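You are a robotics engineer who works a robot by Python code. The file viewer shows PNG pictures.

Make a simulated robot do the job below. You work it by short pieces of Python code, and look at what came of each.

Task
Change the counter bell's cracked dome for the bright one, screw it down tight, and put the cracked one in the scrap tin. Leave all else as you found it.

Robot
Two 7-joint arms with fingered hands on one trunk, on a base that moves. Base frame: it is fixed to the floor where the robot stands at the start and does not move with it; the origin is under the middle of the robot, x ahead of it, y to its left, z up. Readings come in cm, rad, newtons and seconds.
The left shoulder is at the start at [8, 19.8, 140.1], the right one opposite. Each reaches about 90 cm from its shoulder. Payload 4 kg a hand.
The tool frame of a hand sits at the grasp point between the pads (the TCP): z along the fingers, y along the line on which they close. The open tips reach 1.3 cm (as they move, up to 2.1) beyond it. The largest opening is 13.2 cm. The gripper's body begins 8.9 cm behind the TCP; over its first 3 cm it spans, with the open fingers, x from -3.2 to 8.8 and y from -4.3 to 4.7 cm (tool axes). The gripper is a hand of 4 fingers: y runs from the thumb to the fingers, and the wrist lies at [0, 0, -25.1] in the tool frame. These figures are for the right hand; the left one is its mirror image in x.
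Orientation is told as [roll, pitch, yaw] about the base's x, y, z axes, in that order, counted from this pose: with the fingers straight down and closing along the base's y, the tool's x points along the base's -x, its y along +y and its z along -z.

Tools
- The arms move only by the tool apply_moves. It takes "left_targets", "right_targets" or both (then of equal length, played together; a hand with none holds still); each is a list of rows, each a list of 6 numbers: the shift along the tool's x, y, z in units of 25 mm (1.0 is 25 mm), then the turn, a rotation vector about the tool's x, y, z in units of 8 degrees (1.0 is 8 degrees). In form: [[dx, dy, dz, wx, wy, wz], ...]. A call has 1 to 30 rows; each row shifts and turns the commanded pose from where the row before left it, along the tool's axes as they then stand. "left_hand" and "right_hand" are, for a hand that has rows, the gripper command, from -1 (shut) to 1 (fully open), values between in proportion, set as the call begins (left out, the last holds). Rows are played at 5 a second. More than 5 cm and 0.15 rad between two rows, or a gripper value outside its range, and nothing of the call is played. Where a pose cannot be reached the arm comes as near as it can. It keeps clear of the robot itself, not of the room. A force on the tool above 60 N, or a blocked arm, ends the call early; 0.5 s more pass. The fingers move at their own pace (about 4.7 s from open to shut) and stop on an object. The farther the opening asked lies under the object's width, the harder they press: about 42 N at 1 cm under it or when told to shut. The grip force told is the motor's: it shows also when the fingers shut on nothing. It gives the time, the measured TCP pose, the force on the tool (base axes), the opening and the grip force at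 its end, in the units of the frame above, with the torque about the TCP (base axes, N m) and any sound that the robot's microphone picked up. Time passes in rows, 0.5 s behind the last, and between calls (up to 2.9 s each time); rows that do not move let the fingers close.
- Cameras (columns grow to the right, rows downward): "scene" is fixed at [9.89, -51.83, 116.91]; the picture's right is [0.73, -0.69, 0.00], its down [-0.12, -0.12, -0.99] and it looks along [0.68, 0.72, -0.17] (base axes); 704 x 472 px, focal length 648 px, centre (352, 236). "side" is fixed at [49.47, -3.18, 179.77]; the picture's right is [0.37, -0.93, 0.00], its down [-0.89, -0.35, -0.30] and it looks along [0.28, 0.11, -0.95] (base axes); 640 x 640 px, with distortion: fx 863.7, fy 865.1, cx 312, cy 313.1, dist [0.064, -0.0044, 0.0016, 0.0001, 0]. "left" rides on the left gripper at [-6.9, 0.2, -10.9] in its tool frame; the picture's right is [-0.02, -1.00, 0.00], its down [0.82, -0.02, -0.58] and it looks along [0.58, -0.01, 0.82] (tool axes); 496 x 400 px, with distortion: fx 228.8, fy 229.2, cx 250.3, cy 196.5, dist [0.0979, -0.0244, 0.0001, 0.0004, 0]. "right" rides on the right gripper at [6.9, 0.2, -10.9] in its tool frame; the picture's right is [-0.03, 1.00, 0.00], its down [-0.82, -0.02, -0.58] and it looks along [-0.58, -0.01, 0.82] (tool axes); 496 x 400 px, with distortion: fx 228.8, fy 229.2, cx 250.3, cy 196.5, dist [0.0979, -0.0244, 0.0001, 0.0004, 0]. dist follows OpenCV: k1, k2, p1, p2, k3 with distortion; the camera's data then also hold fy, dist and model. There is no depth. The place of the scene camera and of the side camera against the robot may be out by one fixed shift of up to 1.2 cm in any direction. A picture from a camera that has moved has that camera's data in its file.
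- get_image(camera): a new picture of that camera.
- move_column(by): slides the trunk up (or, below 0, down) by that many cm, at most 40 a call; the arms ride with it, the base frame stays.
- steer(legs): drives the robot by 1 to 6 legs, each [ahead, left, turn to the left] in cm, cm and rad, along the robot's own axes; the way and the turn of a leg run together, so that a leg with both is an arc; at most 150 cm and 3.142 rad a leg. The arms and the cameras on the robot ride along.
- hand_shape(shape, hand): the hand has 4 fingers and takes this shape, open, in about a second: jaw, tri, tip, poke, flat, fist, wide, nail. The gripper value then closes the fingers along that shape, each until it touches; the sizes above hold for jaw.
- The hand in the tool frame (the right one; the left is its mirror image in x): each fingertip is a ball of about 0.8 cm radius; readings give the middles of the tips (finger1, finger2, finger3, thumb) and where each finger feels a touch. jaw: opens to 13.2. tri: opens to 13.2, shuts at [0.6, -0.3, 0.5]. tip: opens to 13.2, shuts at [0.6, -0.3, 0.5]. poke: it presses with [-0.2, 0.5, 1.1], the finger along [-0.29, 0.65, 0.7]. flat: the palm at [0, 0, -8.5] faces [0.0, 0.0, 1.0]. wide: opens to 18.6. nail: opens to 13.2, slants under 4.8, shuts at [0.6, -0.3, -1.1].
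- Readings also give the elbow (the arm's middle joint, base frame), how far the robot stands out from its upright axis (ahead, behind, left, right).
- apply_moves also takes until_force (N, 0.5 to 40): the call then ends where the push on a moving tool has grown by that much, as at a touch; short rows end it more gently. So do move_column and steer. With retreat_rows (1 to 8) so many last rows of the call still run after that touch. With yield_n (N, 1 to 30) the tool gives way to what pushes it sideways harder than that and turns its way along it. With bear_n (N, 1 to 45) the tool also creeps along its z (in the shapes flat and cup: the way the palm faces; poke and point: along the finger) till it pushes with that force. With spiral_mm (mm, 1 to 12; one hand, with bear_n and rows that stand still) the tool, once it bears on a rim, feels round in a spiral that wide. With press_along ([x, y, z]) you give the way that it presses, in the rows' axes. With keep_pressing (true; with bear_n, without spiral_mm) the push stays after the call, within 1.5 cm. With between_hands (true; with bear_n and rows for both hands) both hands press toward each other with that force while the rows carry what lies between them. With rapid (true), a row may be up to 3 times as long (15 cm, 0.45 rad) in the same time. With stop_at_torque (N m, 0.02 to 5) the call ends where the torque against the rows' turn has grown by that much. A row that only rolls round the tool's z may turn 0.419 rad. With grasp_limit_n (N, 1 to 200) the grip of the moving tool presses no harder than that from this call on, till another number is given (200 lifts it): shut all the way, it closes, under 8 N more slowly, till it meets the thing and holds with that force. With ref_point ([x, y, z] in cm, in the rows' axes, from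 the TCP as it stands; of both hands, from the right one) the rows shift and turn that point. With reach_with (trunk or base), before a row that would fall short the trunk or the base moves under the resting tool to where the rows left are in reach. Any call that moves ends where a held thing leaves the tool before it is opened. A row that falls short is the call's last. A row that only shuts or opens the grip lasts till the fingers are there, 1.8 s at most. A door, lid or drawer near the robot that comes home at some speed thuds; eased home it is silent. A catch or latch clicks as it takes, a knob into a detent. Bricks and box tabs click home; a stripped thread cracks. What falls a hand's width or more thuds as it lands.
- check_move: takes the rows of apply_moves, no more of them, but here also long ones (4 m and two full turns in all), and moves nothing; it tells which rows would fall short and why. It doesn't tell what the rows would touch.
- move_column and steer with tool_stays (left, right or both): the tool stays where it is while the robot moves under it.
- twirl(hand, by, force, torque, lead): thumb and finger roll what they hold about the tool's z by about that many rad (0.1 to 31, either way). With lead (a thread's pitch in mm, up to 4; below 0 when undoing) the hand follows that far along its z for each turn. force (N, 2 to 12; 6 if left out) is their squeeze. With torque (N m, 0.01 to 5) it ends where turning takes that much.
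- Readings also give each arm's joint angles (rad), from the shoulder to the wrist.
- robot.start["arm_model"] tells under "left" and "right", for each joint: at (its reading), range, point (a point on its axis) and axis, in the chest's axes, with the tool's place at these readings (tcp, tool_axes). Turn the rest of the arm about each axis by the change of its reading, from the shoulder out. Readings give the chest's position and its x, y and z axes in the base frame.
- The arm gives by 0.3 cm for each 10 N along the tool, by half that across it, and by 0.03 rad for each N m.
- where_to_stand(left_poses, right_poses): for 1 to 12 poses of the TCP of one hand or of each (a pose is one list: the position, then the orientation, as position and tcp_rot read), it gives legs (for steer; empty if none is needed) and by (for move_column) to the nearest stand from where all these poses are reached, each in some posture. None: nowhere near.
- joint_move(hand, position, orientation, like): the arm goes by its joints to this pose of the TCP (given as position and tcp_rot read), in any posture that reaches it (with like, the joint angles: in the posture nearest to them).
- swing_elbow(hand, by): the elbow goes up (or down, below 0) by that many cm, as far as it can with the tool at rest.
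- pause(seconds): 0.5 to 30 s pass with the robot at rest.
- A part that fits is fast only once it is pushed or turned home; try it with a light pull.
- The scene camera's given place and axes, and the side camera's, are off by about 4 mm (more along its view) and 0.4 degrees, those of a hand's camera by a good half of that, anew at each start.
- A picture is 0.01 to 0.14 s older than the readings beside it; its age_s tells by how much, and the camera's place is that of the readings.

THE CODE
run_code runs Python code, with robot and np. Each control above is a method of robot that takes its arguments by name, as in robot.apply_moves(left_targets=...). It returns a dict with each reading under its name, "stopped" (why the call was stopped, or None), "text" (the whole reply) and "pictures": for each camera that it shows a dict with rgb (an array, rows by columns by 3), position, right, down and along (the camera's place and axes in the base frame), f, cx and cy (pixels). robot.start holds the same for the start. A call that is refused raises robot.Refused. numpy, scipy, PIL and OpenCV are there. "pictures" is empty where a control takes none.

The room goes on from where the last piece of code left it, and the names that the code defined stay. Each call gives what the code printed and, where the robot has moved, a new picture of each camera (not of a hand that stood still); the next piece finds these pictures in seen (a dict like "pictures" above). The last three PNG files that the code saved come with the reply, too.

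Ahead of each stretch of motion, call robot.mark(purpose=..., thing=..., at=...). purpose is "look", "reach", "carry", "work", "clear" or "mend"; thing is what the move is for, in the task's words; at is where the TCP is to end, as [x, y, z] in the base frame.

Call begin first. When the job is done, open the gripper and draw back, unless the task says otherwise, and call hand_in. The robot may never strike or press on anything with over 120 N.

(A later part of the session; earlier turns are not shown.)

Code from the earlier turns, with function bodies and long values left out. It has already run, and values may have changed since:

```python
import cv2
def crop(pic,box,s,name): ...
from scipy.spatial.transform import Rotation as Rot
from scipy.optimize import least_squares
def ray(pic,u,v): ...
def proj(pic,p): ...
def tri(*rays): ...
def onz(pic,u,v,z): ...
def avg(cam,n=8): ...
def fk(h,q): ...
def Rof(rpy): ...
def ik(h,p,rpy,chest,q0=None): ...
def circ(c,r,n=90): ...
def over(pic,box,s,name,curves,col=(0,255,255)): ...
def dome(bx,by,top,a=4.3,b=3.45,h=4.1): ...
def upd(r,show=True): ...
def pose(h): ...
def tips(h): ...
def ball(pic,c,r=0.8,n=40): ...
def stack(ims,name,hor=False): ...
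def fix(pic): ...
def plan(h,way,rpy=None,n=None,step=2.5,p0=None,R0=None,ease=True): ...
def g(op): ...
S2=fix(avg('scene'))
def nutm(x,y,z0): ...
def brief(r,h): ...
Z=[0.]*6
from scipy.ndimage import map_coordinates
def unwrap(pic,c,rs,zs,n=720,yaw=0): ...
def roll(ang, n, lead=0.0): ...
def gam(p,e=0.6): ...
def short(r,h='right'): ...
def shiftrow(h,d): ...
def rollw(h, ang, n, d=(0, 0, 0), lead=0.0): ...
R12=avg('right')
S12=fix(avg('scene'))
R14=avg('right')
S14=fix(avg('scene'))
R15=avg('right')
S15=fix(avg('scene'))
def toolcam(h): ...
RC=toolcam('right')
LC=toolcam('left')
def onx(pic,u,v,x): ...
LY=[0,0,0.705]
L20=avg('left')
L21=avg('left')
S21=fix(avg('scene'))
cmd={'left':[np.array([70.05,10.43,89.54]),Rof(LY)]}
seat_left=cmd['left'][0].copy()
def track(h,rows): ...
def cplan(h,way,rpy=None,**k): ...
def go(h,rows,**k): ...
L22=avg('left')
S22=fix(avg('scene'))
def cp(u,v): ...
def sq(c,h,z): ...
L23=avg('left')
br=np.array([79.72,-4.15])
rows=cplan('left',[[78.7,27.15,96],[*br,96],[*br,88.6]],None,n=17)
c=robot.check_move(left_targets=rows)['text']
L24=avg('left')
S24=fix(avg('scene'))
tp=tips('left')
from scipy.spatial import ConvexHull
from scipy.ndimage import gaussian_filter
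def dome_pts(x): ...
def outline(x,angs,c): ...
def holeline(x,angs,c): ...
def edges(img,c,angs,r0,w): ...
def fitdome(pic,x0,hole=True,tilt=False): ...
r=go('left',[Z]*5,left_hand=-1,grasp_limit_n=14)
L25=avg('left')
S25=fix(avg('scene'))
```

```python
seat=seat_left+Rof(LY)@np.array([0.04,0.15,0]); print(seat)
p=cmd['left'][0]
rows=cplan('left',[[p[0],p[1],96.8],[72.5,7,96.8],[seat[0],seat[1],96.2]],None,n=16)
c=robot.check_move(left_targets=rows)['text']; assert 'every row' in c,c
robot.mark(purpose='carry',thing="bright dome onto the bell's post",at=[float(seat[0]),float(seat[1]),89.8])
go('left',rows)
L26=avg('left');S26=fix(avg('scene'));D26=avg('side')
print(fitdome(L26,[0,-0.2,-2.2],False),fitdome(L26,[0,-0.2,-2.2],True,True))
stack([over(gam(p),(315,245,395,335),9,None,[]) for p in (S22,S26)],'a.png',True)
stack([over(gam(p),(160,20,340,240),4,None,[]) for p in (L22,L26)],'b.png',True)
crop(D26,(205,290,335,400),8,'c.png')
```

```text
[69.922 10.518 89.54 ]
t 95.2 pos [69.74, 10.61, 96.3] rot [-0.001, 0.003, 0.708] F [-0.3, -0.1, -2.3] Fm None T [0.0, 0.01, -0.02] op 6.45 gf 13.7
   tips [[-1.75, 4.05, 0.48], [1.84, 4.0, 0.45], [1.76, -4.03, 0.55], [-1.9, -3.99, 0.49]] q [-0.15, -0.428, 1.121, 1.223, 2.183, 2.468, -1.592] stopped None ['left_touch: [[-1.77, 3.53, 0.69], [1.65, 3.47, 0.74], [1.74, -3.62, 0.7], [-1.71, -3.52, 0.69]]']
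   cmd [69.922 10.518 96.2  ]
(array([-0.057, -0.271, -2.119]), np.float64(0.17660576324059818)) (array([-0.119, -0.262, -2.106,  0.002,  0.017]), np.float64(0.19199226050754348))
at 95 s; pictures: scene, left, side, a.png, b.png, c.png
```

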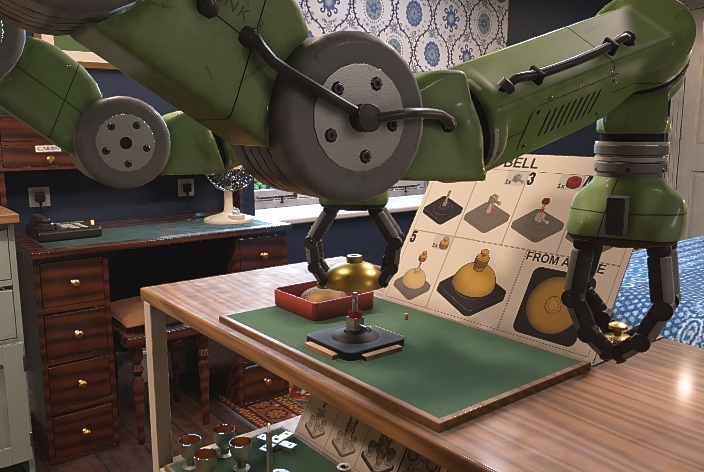

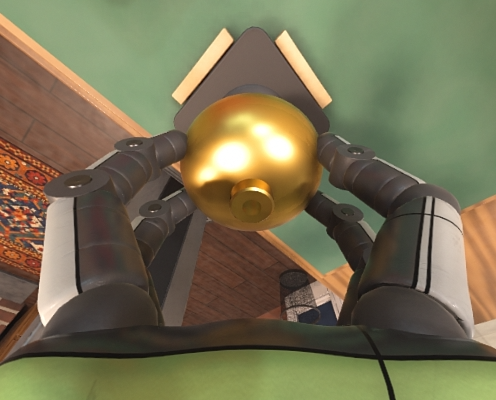

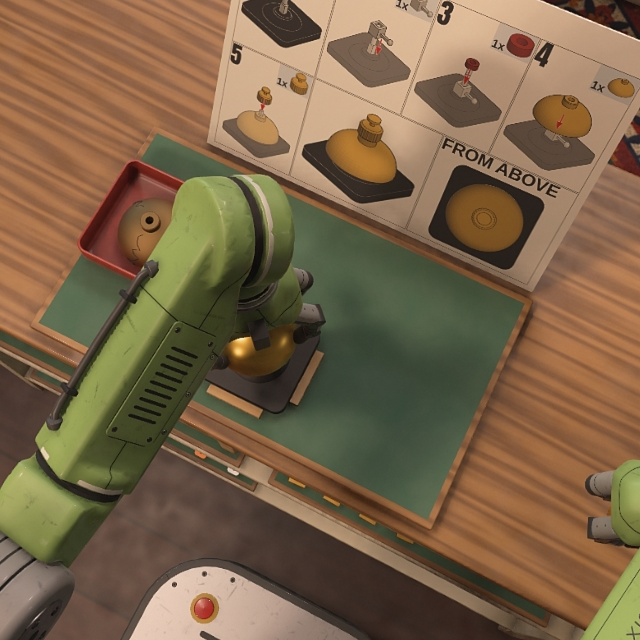

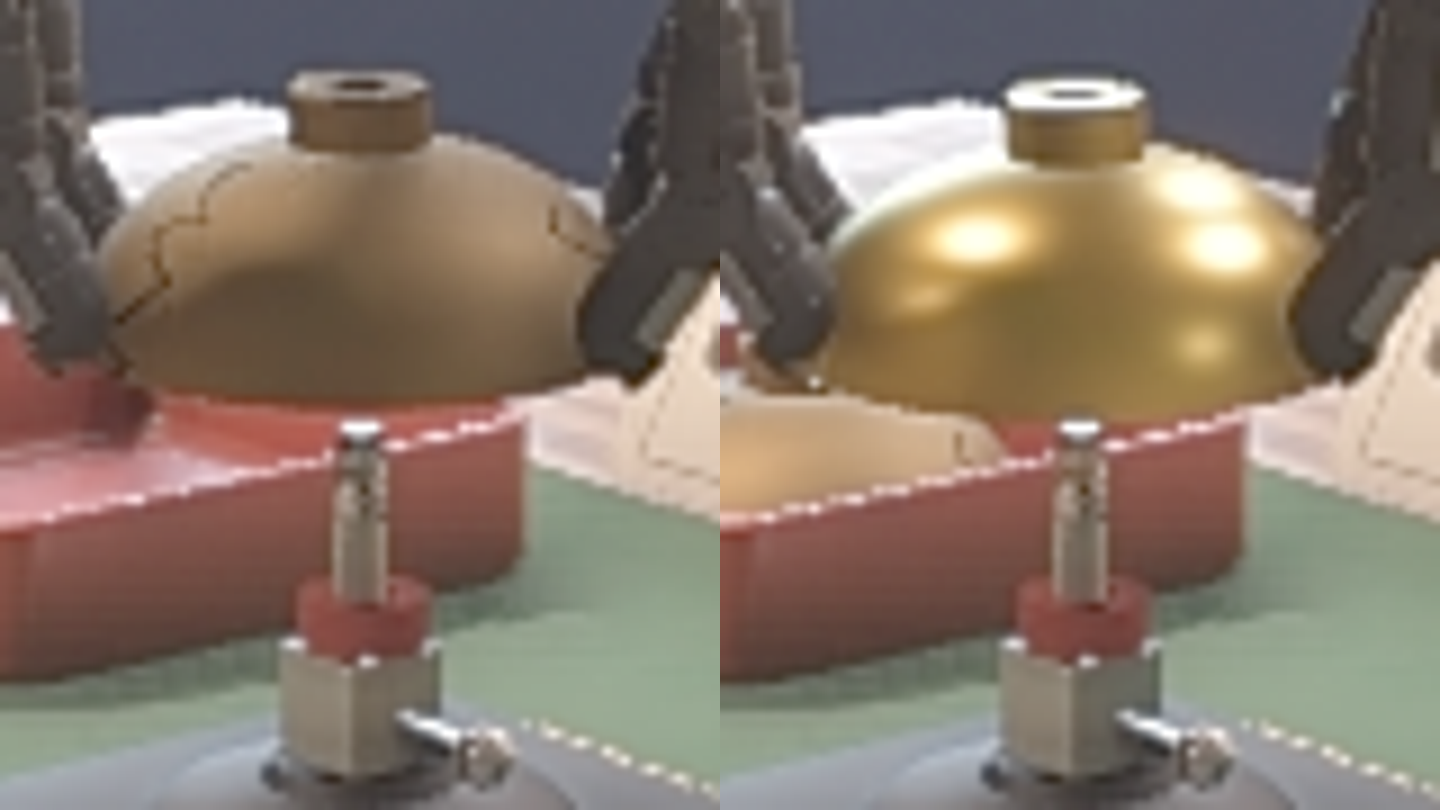

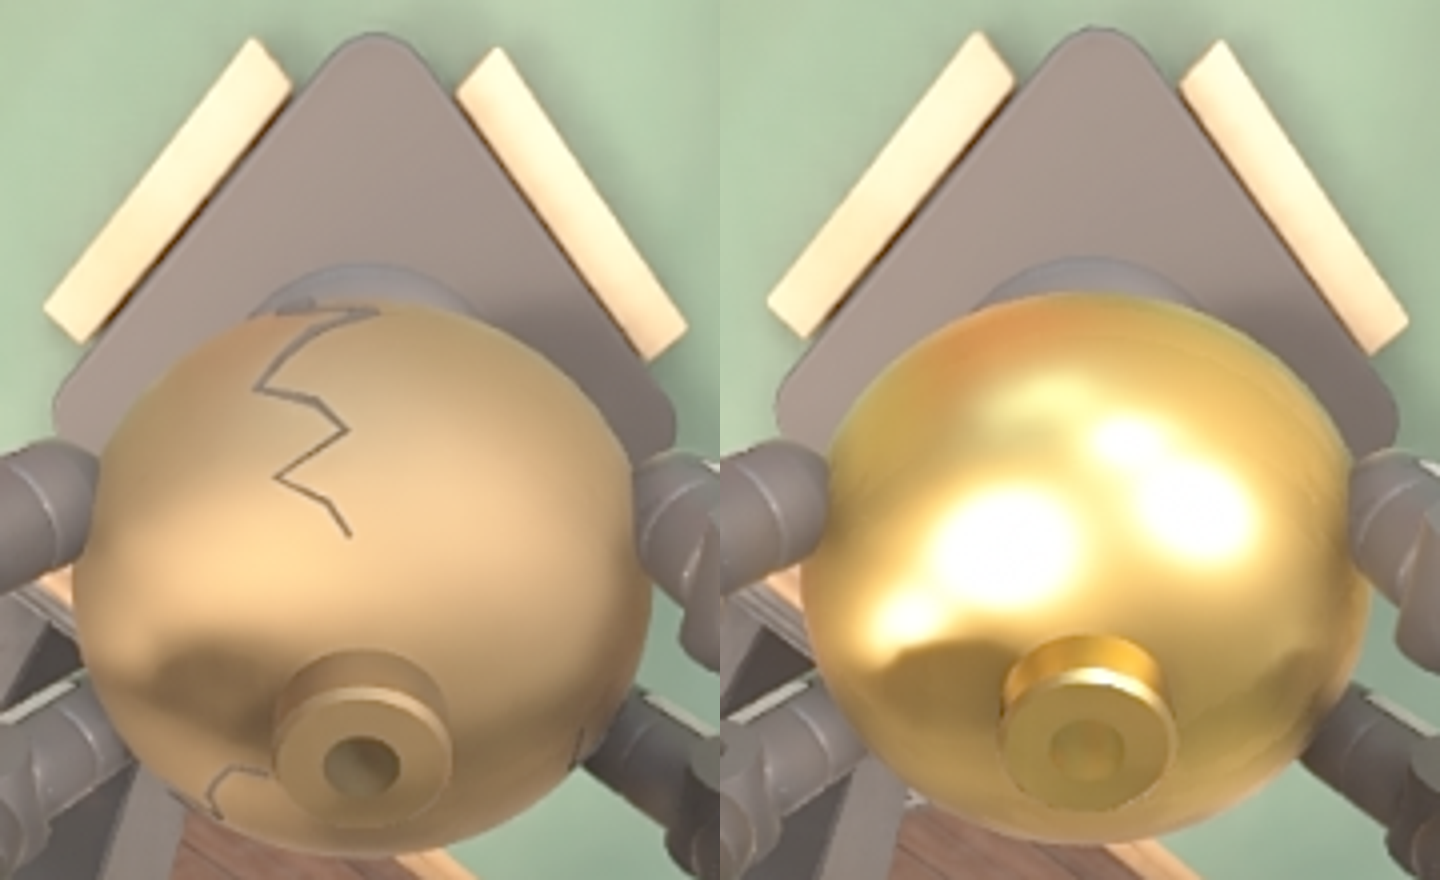

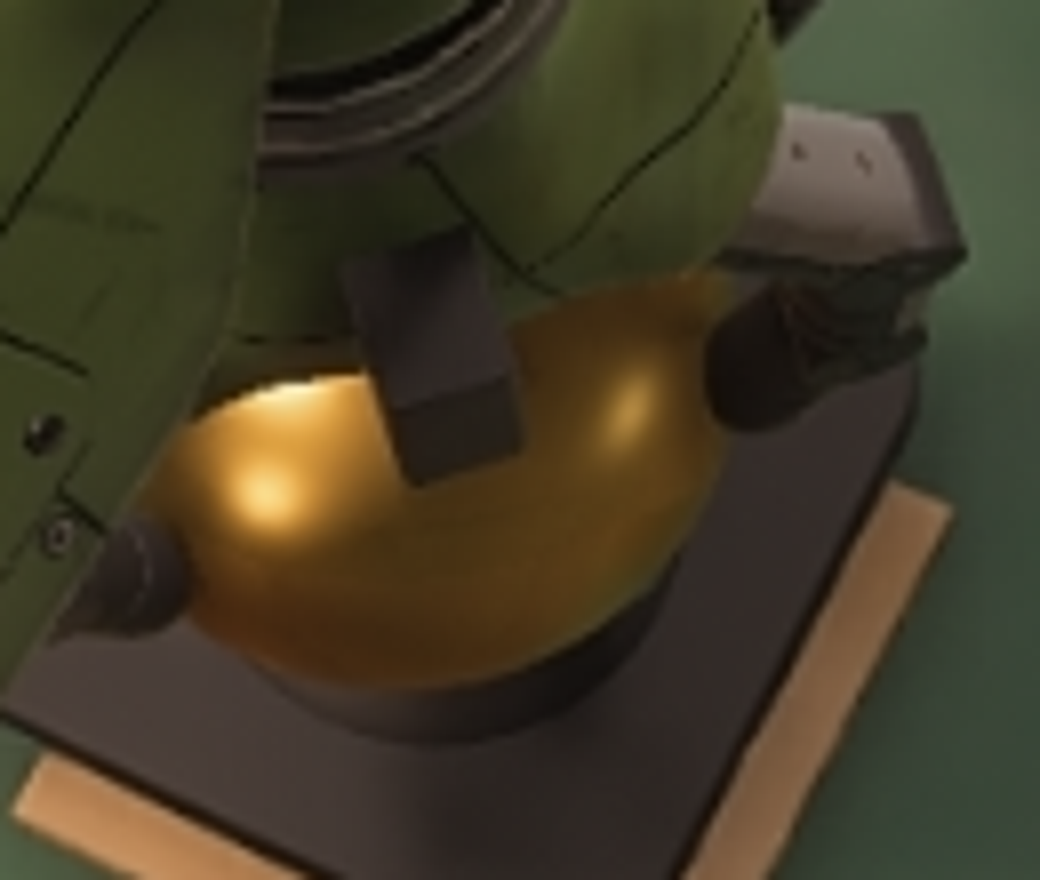

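```python
s2=seat+Rof(LY)@np.array([-0.02,-0.02,0])
go('left',cplan('left',[[s2[0],s2[1],92.9]],None,n=5))
L27=avg('left');S27=fix(avg('scene'))
print(fitdome(L27,[0,-0.2,-2.15],False))
axis=np.array([[69.86,10.53,z] for z in np.arange(86,100,0.15)])
stack([over(gam(p),(320,262,390,345),10,None,[axis]) for p in (S21,S27)],'a.png',True)
# cleat corners as landmarks in the hand camera
def corners(pic,guess):
    gry=cv2.cvtColor(pic['rgb'],cv2.COLOR_RGB2GRAY).astype(np.float32)
    return cv2.cornerSubPix(gry,np.array(guess,np.float32).reshape(-1,1,2),(4,4),(-1,-1),(3,50,0.001)).reshape(-1,2)+0.5
c22=corners(L22,[[160+252/4,20+37/4],[160+43/4,20+308/4],[160+498/4,20+47/4],[160+688/4,20+328/4]])
def tz(uv,z):
    o,d=ray(LC,*uv); return o+d*(z-o[2])/d[2]
X22=np.array([tz(uv,9.4) for uv in c22]); print(X22)
def land(pic,dz):
    c=corners(pic,proj(LC,X22+[0,0,dz])-0.5)
    s=least_squares(lambda t:(proj(LC,X22+t)-c).ravel(),[0,0,dz]); return s.x,np.abs(s.fun).max()
for nm,pic,dz in (('L20',L20,-6.6),('L21',L21,-6.6),('L26',L26,0),('L27',L27,-3.25)): print(nm,land(pic,dz))
```

```text
t 96.5 pos [69.89, 10.5, 92.94] rot [-0.001, 0.003, 0.708] F [0.4, 0.6, -0.7] Fm None T [0.0, 0.01, -0.03] op 6.45 gf 14.3
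   tips [[-1.75, 4.05, 0.48], [1.84, 4.0, 0.45], [1.76, -4.03, 0.55], [-1.9, -3.99, 0.49]] q [-0.15, -0.386, 0.995, 1.241, 2.272, 2.346, -1.504] stopped None ['left_touch: [[-1.68, 3.63, 0.69], [1.71, 3.53, 0.68], [1.67, -3.58, 0.68], [-1.72, -3.47, 0.63]]']
   cmd [69.951 10.516 92.9  ]
(array([-0.059, -0.279, -2.116]), np.float64(0.12605876557960016))
[[-6.824  1.836  9.4  ]
 [-2.387  6.311  9.4  ]
 [-6.797 -2.426  9.4  ]
 [-2.305 -6.871  9.4  ]]
L20 (array([ 0. ,  0. , -6.6]), np.float64(7.416008259042428e-06))
L21 (array([ 0. ,  0. , -6.6]), np.float64(7.416008259042428e-06))
L26 (array([-0.086, -0.061,  0.137]), np.float64(0.4538776946100427))
L27 (array([-0.018, -0.038, -3.178]), np.float64(0.36029414804579574))
at 96 s; pictures: scene, left, side, a.png
```

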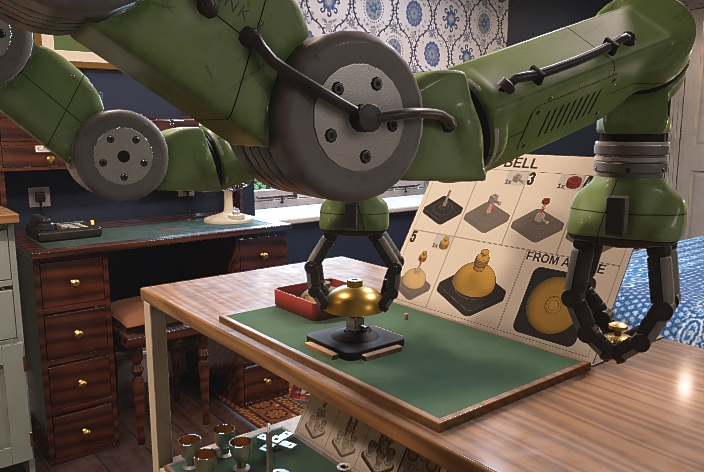

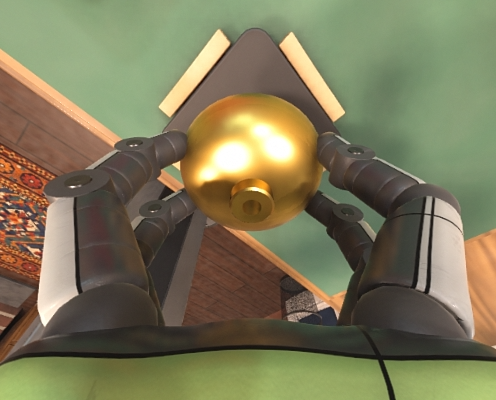

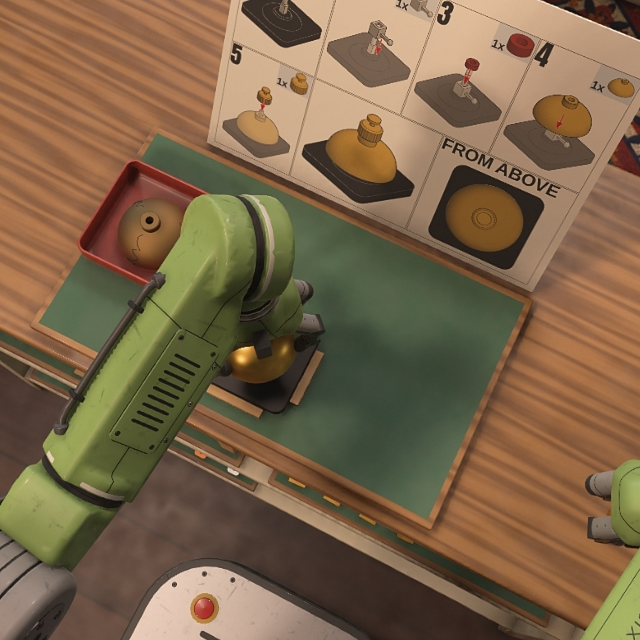

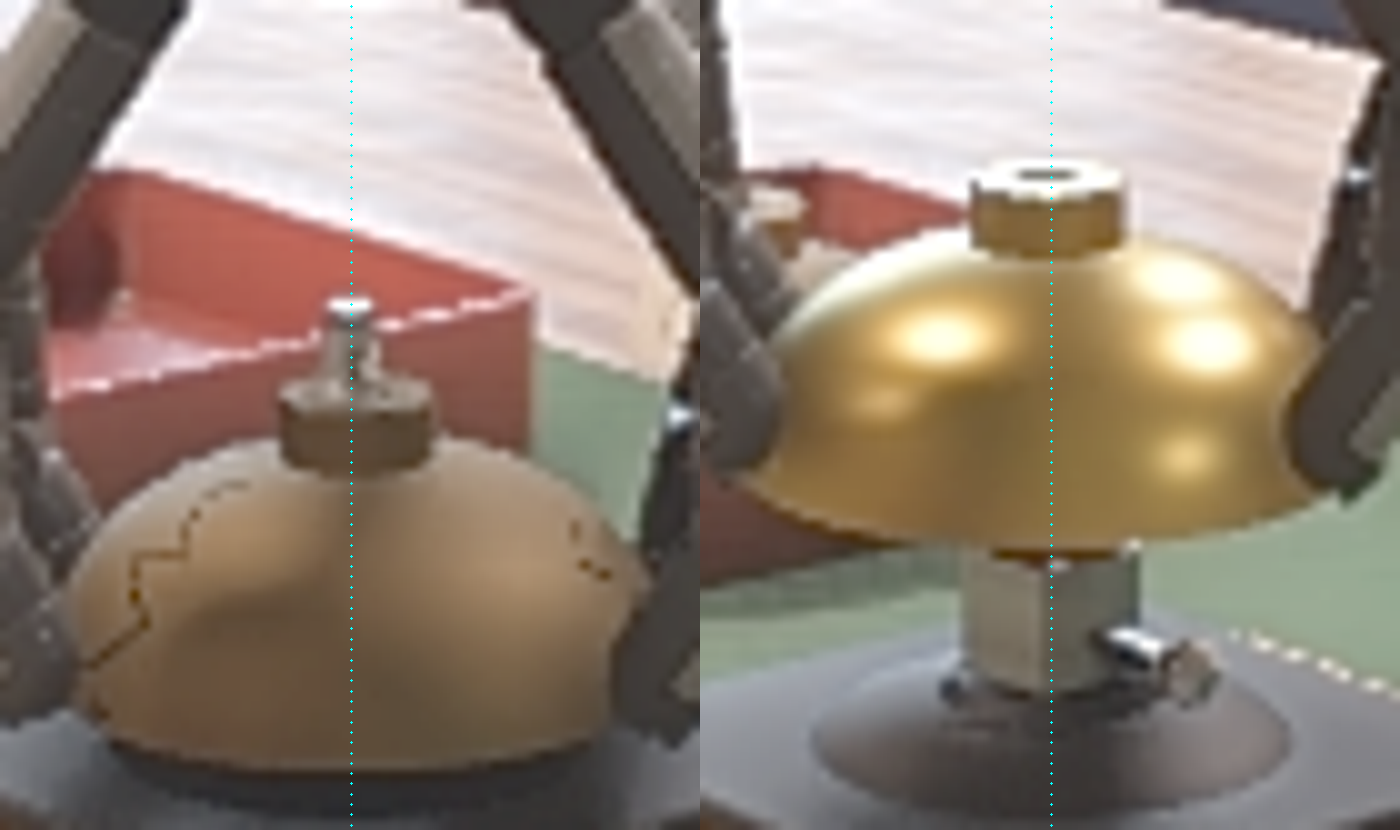

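```python
rows=[[0.01/2.5,-0.03/2.5,0.2/2.5,0,0,0]]+[[0,0,d/2.5,0,0,0] for d in (0.2,0.2,0.25,0.3,0.35,0.35,0.35,0.3,0.25,0.2,0.15)]
go('left',rows,until_force=3.5)
L28=avg('left');S28=fix(avg('scene'))
print(fitdome(L28,[0,-0.2,-2.2],False))
stack([over(gam(p),(320,272,390,355),10,None,[]) for p in (S21,S28)],'a.png',True)
stack([over(gam(p),(160,80,340,250),4,None,[]) for p in (L21,L28)],'b.png',True)
```

```text
t 99.4 pos [69.81, 10.62, 89.87] rot [-0.001, 0.003, 0.708] F [0.9, 0.5, 0.2] Fm None T [-0.04, -0.01, -0.01] op 6.44 gf 13.8
   tips [[-1.75, 4.05, 0.48], [1.84, 4.0, 0.45], [1.76, -4.03, 0.55], [-1.9, -3.99, 0.49]] q [-0.15, -0.353, 0.895, 1.241, 2.349, 2.229, -1.428] stopped None ['left_touch: [[-1.7, 3.58, 0.76], [1.74, 3.5, 0.73], [1.73, -3.52, 0.79], [-1.61, -3.58, 0.7]]']
   cmd [69.962 10.487 89.8  ]
(array([-0.061, -0.29 , -2.112]), np.float64(0.10047468965403183))
at 99 s; pictures: scene, left, side, a.png, b.png
```

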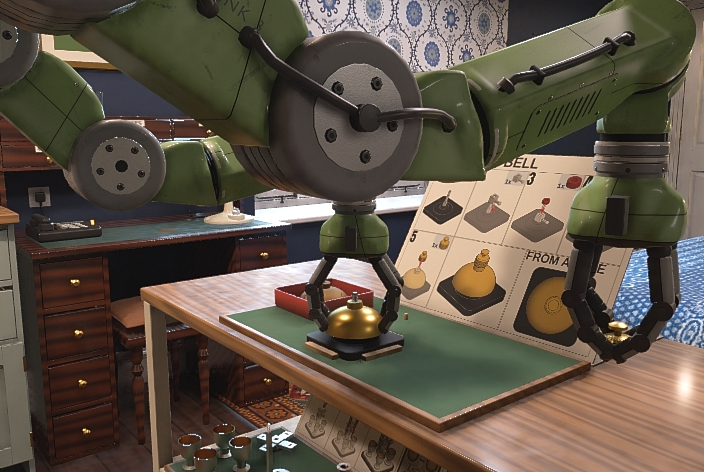

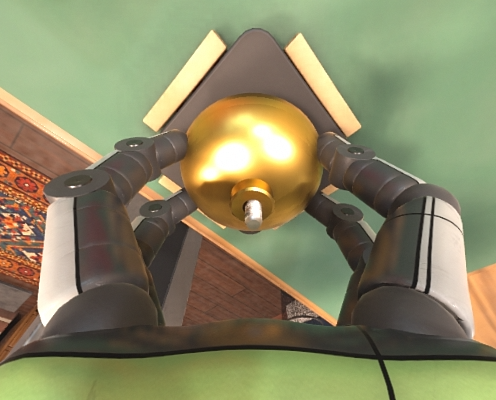

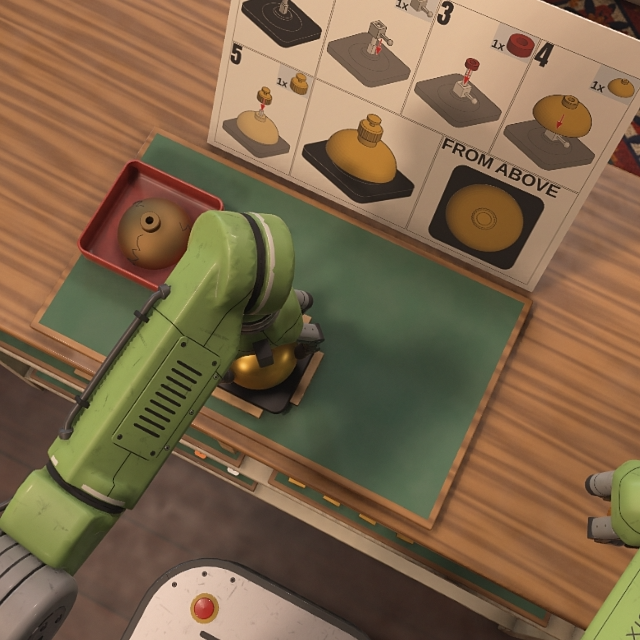

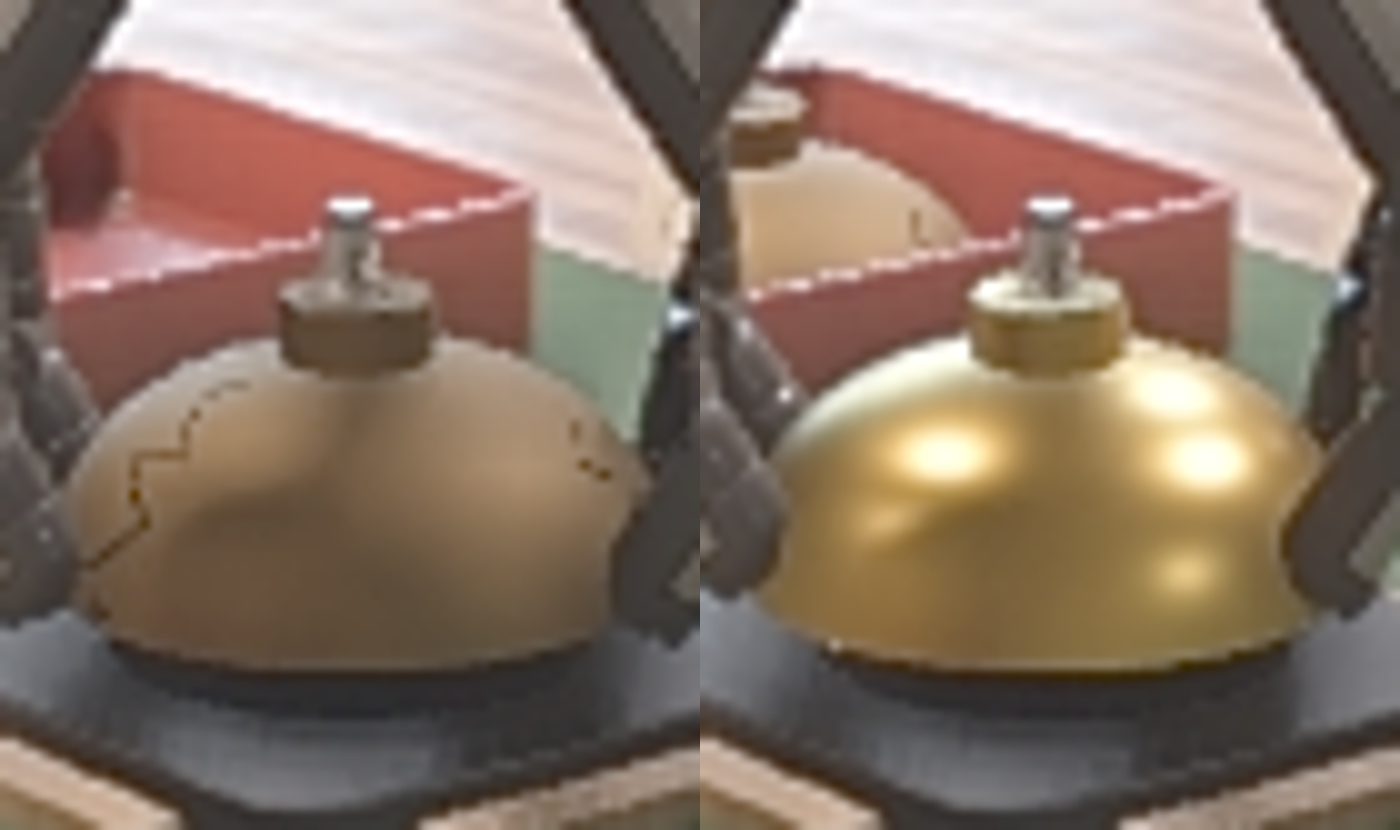

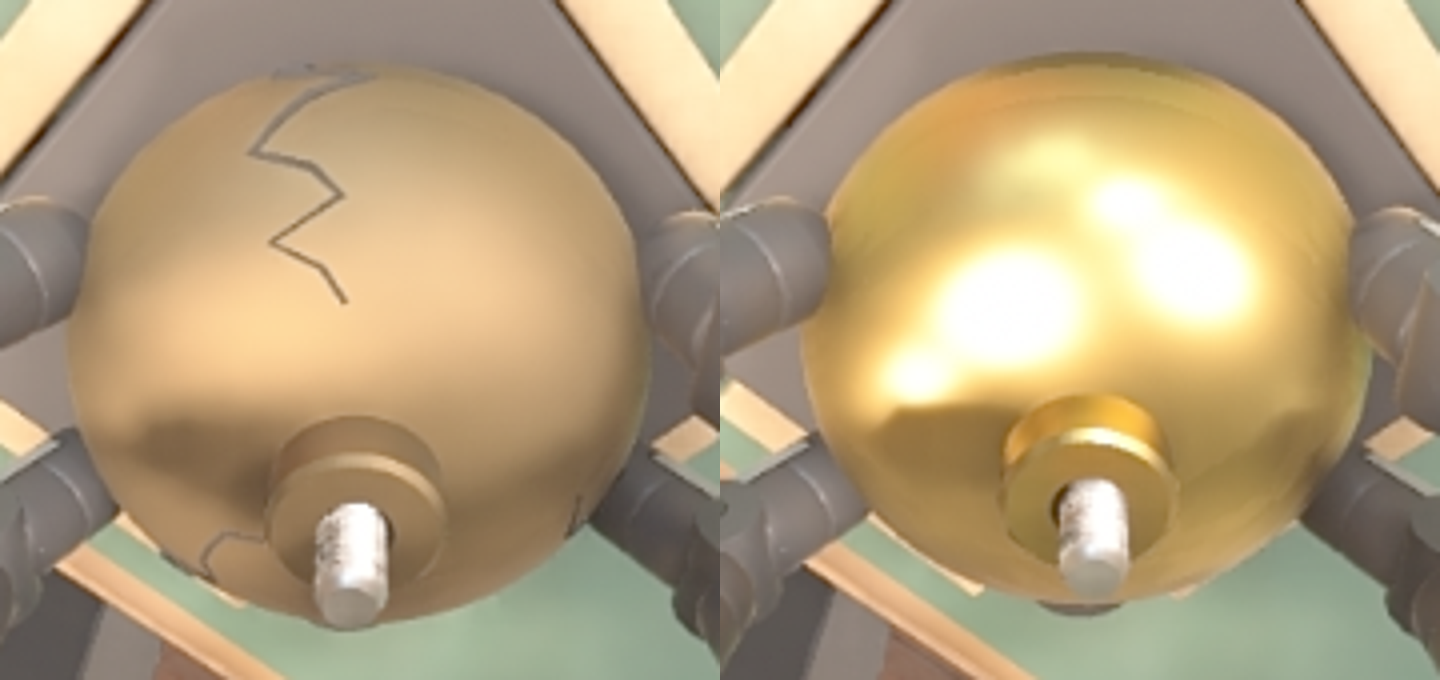

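```python
robot.mark(purpose='clear',thing="bright dome",at=[69.96,10.49,93.5])
r=go('left',[Z,Z,Z]+[[0,0,-d/2.5,0,0,0] for d in (0.6,1.3,1.8)],left_hand=g(9.0))
assert r['stopped'] is None
cmd['right']=[np.array([66,-28,97.]),Rof([0,0,-2.9])]
NR=[0.005,0.001,-1.86]; npos=np.array([69.84,10.51])
p=cmd['left'][0]
ll=cplan('left',[[p[0],p[1],100],[70.5,20,100.5],[72,34,100]],None,n=12)+[Z]*9
rr=[Z]*4+cplan('right',[[69,-8,98.5],[*npos,98.5],[*npos,96.0]],NR,n=17)
c=robot.check_move(left_targets=ll,right_targets=rr)['text']; print(c)
if 'every row' in c:
    robot.mark(purpose='carry',thing="cap nut onto the bell's post",at=[69.84,10.51,94.0])
    r=robot.apply_moves(left_targets=ll,right_targets=rr); short(r,'left'); short(r,'right')
    track('left',ll);track('right',rr)
    R29=avg('right');S29=fix(avg('scene'))
    stack([over(gam(p),(222,152,286,216),11,None,[]) for p in (R14,R29)],'a.png',True)
    stack([over(gam(p),(325,252,388,335),10,None,[axis]) for p in (S15,S29)],'b.png',True)
```

```text
t 102.0 pos [69.81, 10.62, 93.42] rot [-0.003, 0.001, 0.708] F [0.0, -0.2, 0.4] Fm None T [-0.01, 0.03, -0.03] op 8.62 gf 0.1
   tips [[-1.79, 5.38, 0.55], [1.77, 5.28, 0.56], [1.78, -5.34, 0.61], [-1.85, -5.32, 0.47]] q [-0.15, -0.393, 1.011, 1.246, 2.26, 2.363, -1.517] stopped None []
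   cmd [69.962 10.487 93.5  ]
every row is in reach
left fingertips at the last pose, as now bent (base frame): [[69.8, 39.3, 99.4], [67.1, 36.9, 99.4], [73.9, 28.9, 99.4], [76.8, 31.3, 99.4]]
right fingertips at the last pose, as now bent (base frame): [[70.9, 12.2, 95.7], [69.9, 8.7, 95.6], [68.9, 9.0, 95.6], [69.9, 12.6, 95.7]]
t 107.2 pos [71.79, 33.99, 99.89] rot [-0.001, 0.003, 0.708] F [-0.5, -0.4, 0.3] Fm None T [0.03, -0.01, 0.0] op 8.65 gf 0.1
   tips [[-1.79, 5.38, 0.55], [1.77, 5.28, 0.56], [1.78, -5.34, 0.61], [-1.85, -5.32, 0.47]] q [0.461, -0.328, 1.304, 0.944, 2.176, 2.478, -2.211] stopped None []
t 107.2 pos [69.94, 10.53, 96.15] rot [0.005, 0.0, -1.867] F [-0.1, -0.2, -1.4] Fm None T [-0.01, -0.03, -0.04] op 0.0 gf 12.6
   tips [[1.86, 0.49, 0.37], [-1.78, 0.5, 0.48], [-1.8, -0.48, 0.49], [1.92, -0.59, 0.34]] q [-0.752, 0.127, 0.967, 0.661, 2.375, 2.18, -2.939] stopped None []
at 107 s; pictures: scene, right, left, side, a.png, b.png
```

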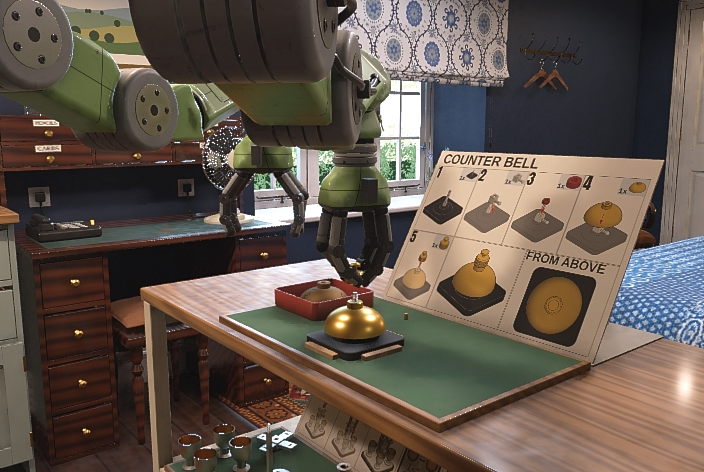

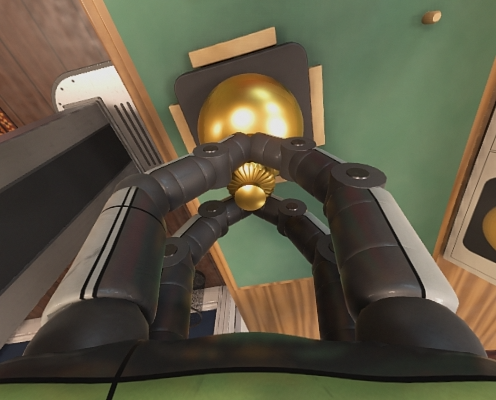

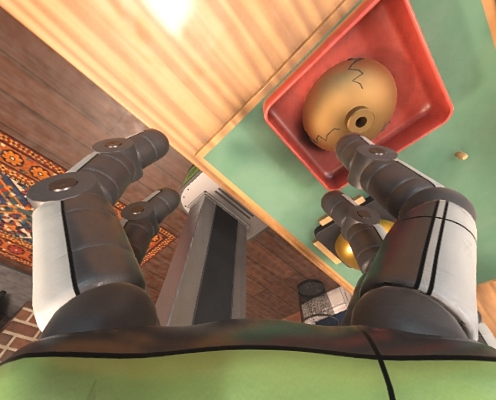

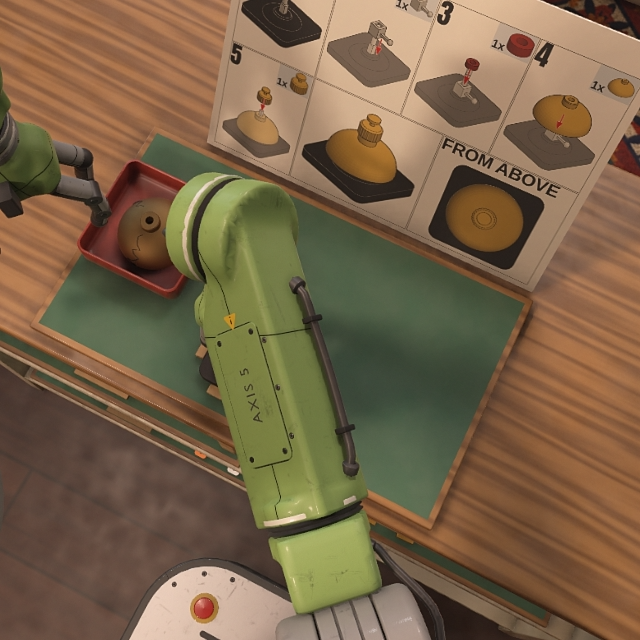

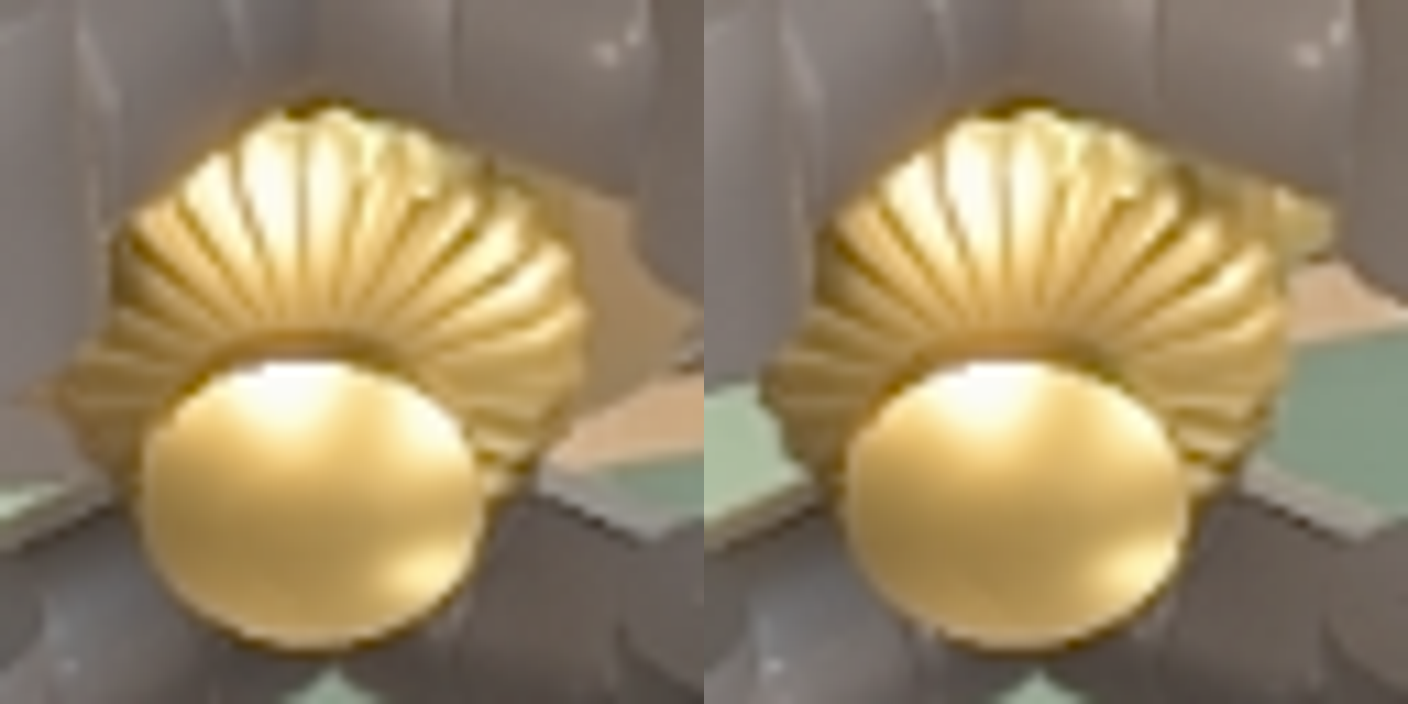

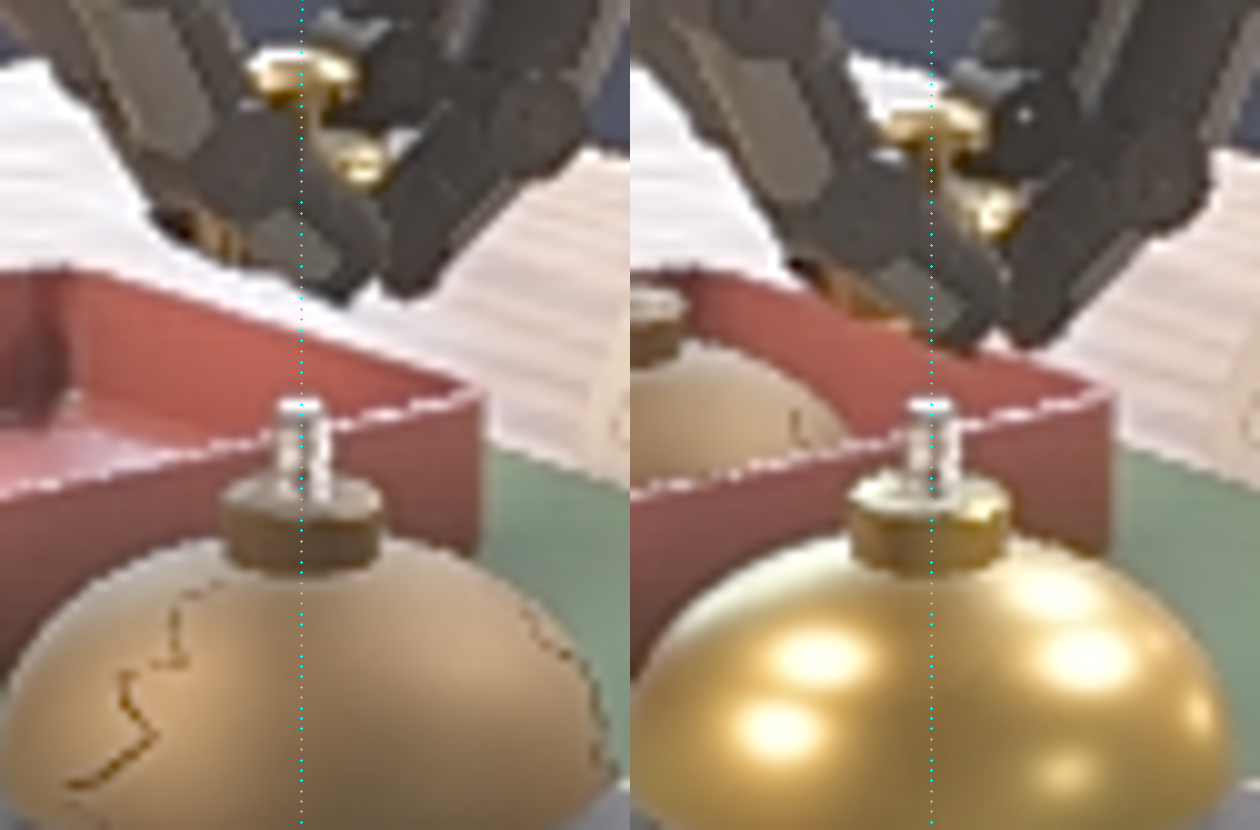

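```python
def tzr(uv,z):
    o,d=ray(RC,*uv); return o+d*(z-o[2])/d[2]
c29=corners(R29,[[188,53],[274.5,27],[321.5,65],[171,104]])
X29=np.array([tzr(uv,9.2) for uv in c29])
def landr(pic,dz,dy):
    f=lambda t:proj(RC,X29@Rot.from_rotvec([0,0,t[3]]).as_matrix().T+t[:3])
    t0=np.array([0,0,dz,dy]); c=corners(pic,f(t0)-0.5)
    s=least_squares(lambda t:(f(t)-c).ravel(),t0); return s.x,np.abs(s.fun).max()
o14=landr(R14,-1.85,0.04); print(o14,landr(R15,0.75,0.04),landr(R12,-2.1,0.04))
if np.linalg.norm(o14[0][:2])<0.15:
    d=o14[0][:2]*0.7
    rows=[[d[0]/2.5,d[1]/2.5,0.4/2.5,0,0,0]]+[[0,0,z/2.5,0,0,0] for z in (0.45,0.3,0.2,0.2,0.15,0.15,0.12,0.1,0.08,0.07)]+[Z,Z,Z]
    go('right',rows,until_force=3)
    R30=avg('right');S30=fix(avg('scene'))
    stack([over(gam(p),(222,152,286,216),11,None,[]) for p in (R29,R30)],'a.png',True)
    stack([over(gam(p),(335,272,378,325),9,None,[]) for p in (S2,S12,S14,S30)],'b.png',True)
```

```text
(array([ 0.065, -0.033, -2.031,  0.044]), np.float64(0.29210954348781115)) (array([ 0.053, -0.009,  0.678,  0.042]), np.float64(0.1597582220000504)) (array([ 0.099,  0.027, -2.138,  0.042]), np.float64(0.27308437975113975))
t 109.8 pos [69.9, 10.62, 94.04] rot [0.004, -0.002, -1.859] F [0.0, -2.6, -1.3] Fm None T [-0.01, 0.03, -0.01] op 0.0 gf 16.6
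   tips [[1.86, 0.49, 0.37], [-1.78, 0.5, 0.48], [-1.8, -0.48, 0.49], [1.87, -0.49, 0.38]] q [-0.754, 0.148, 0.901, 0.658, 2.416, 2.112, -2.904] stopped stopped in row 11 (right hand): the force on the tool changed by as much as was asked; the commanded pose now lies on the row's line, as far along as the tool got ["stopped in row 11 (right hand): the force on the tool changed by as much as was asked; the commanded pose now lies on the row's line, as far along as the tool got"]
   cmd [69.9  10.62 94.04]
at 110 s; pictures: scene, right, side, a.png, b.png
```

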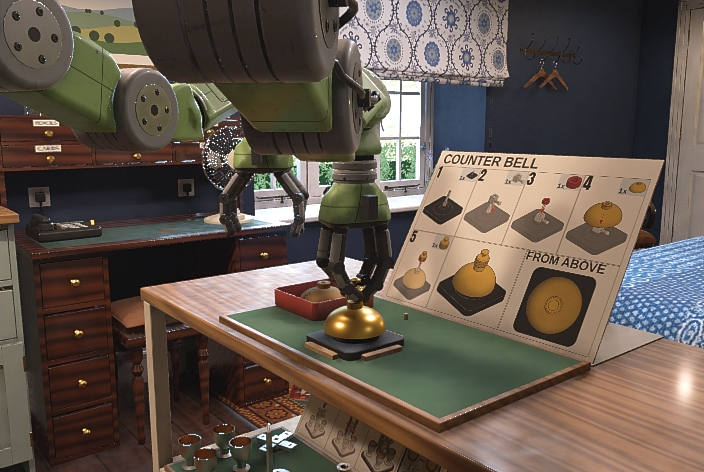

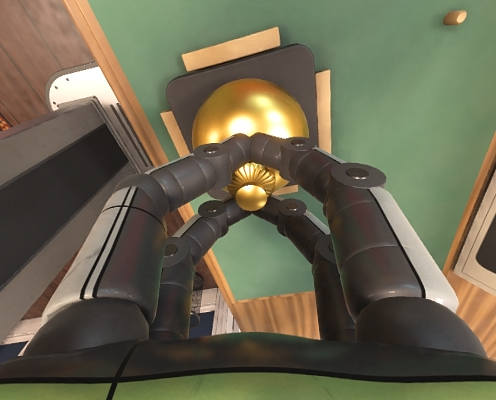

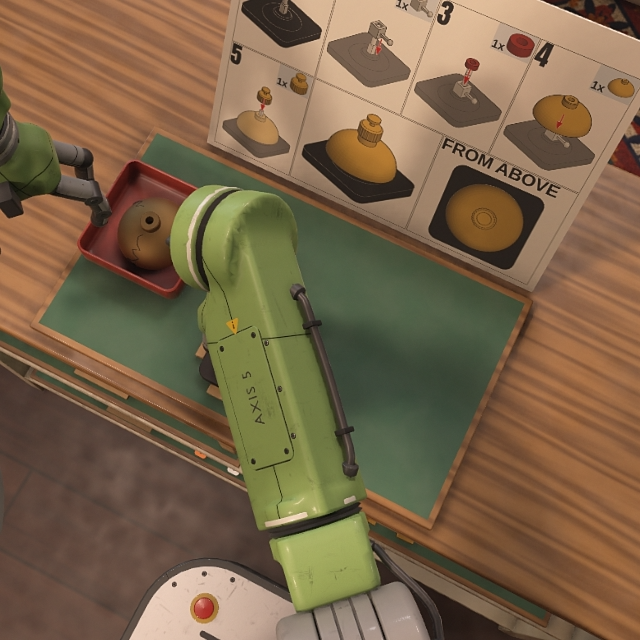

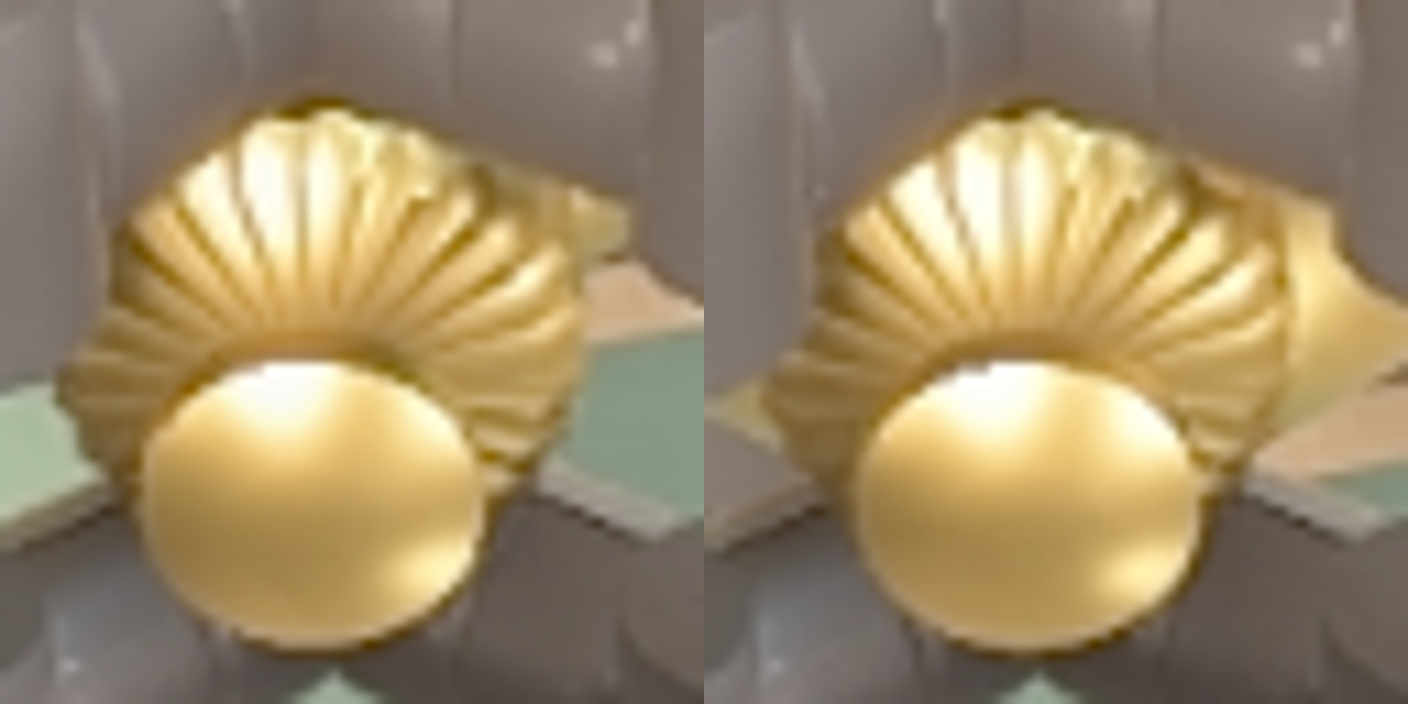

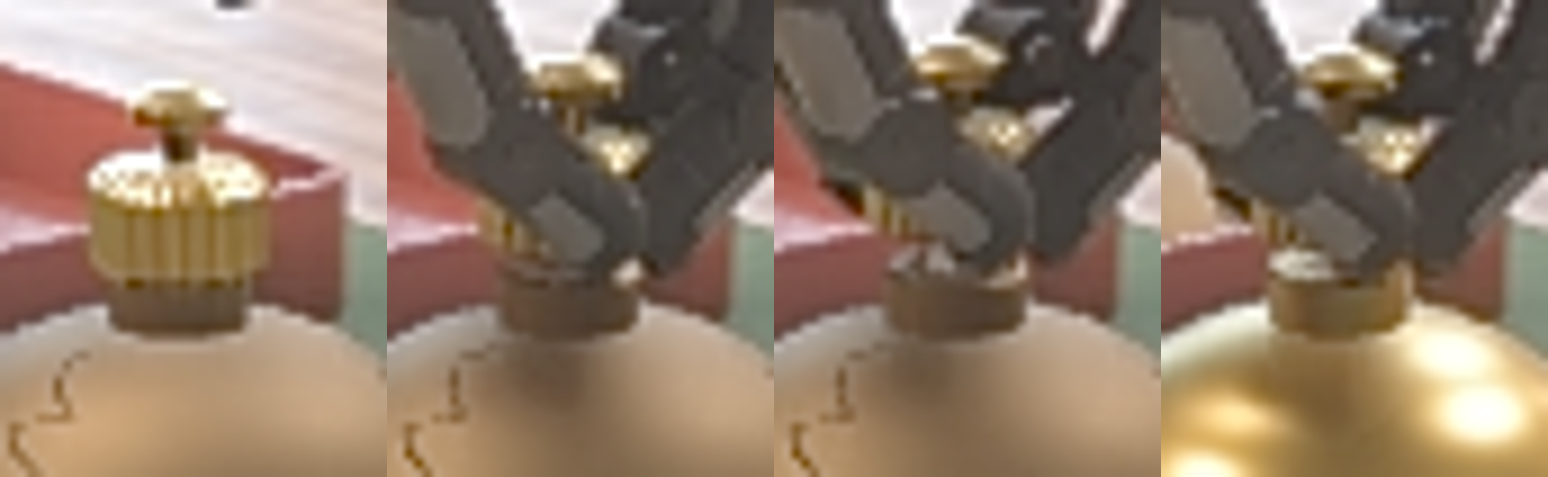

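```python
robot.mark(purpose='work',thing="cap nut, screwing the bright dome down",at=[69.88,10.55,93.4])
rows=[shiftrow('right',(-0.01,-0.04,-0.08))]+roll(5.7,16,1.25)+[Z,Z,Z]
short(robot.apply_moves(right_targets=rows,stop_at_torque=0.2))
R31=avg('right');S31=fix(avg('scene'))
stack([over(gam(p),(222,152,286,216),11,None,[]) for p in (R30,R31)],'a.png',True)
stack([over(gam(p),(335,272,378,325),9,None,[]) for p in (S2,S12,S30,S31)],'b.png',True)
```

```text
t 114.2 pos [69.94, 10.64, 93.62] rot [-0.004, -0.004, -1.274] F [-0.1, 0.0, -0.1] Fm [-0.67, 0.28, -0.47] T [0.0, 0.0, 0.01] op 0.0 gf 12.9
   tips [[1.81, 0.08, 0.27], [-1.78, 0.88, 0.66], [-1.8, -0.08, 0.26], [1.94, -0.63, 0.47]] q [-0.752, 0.407, 0.218, 1.241, 2.244, 2.377, 2.621] stopped None []
at 114 s; pictures: scene, right, side, a.png, b.png
```

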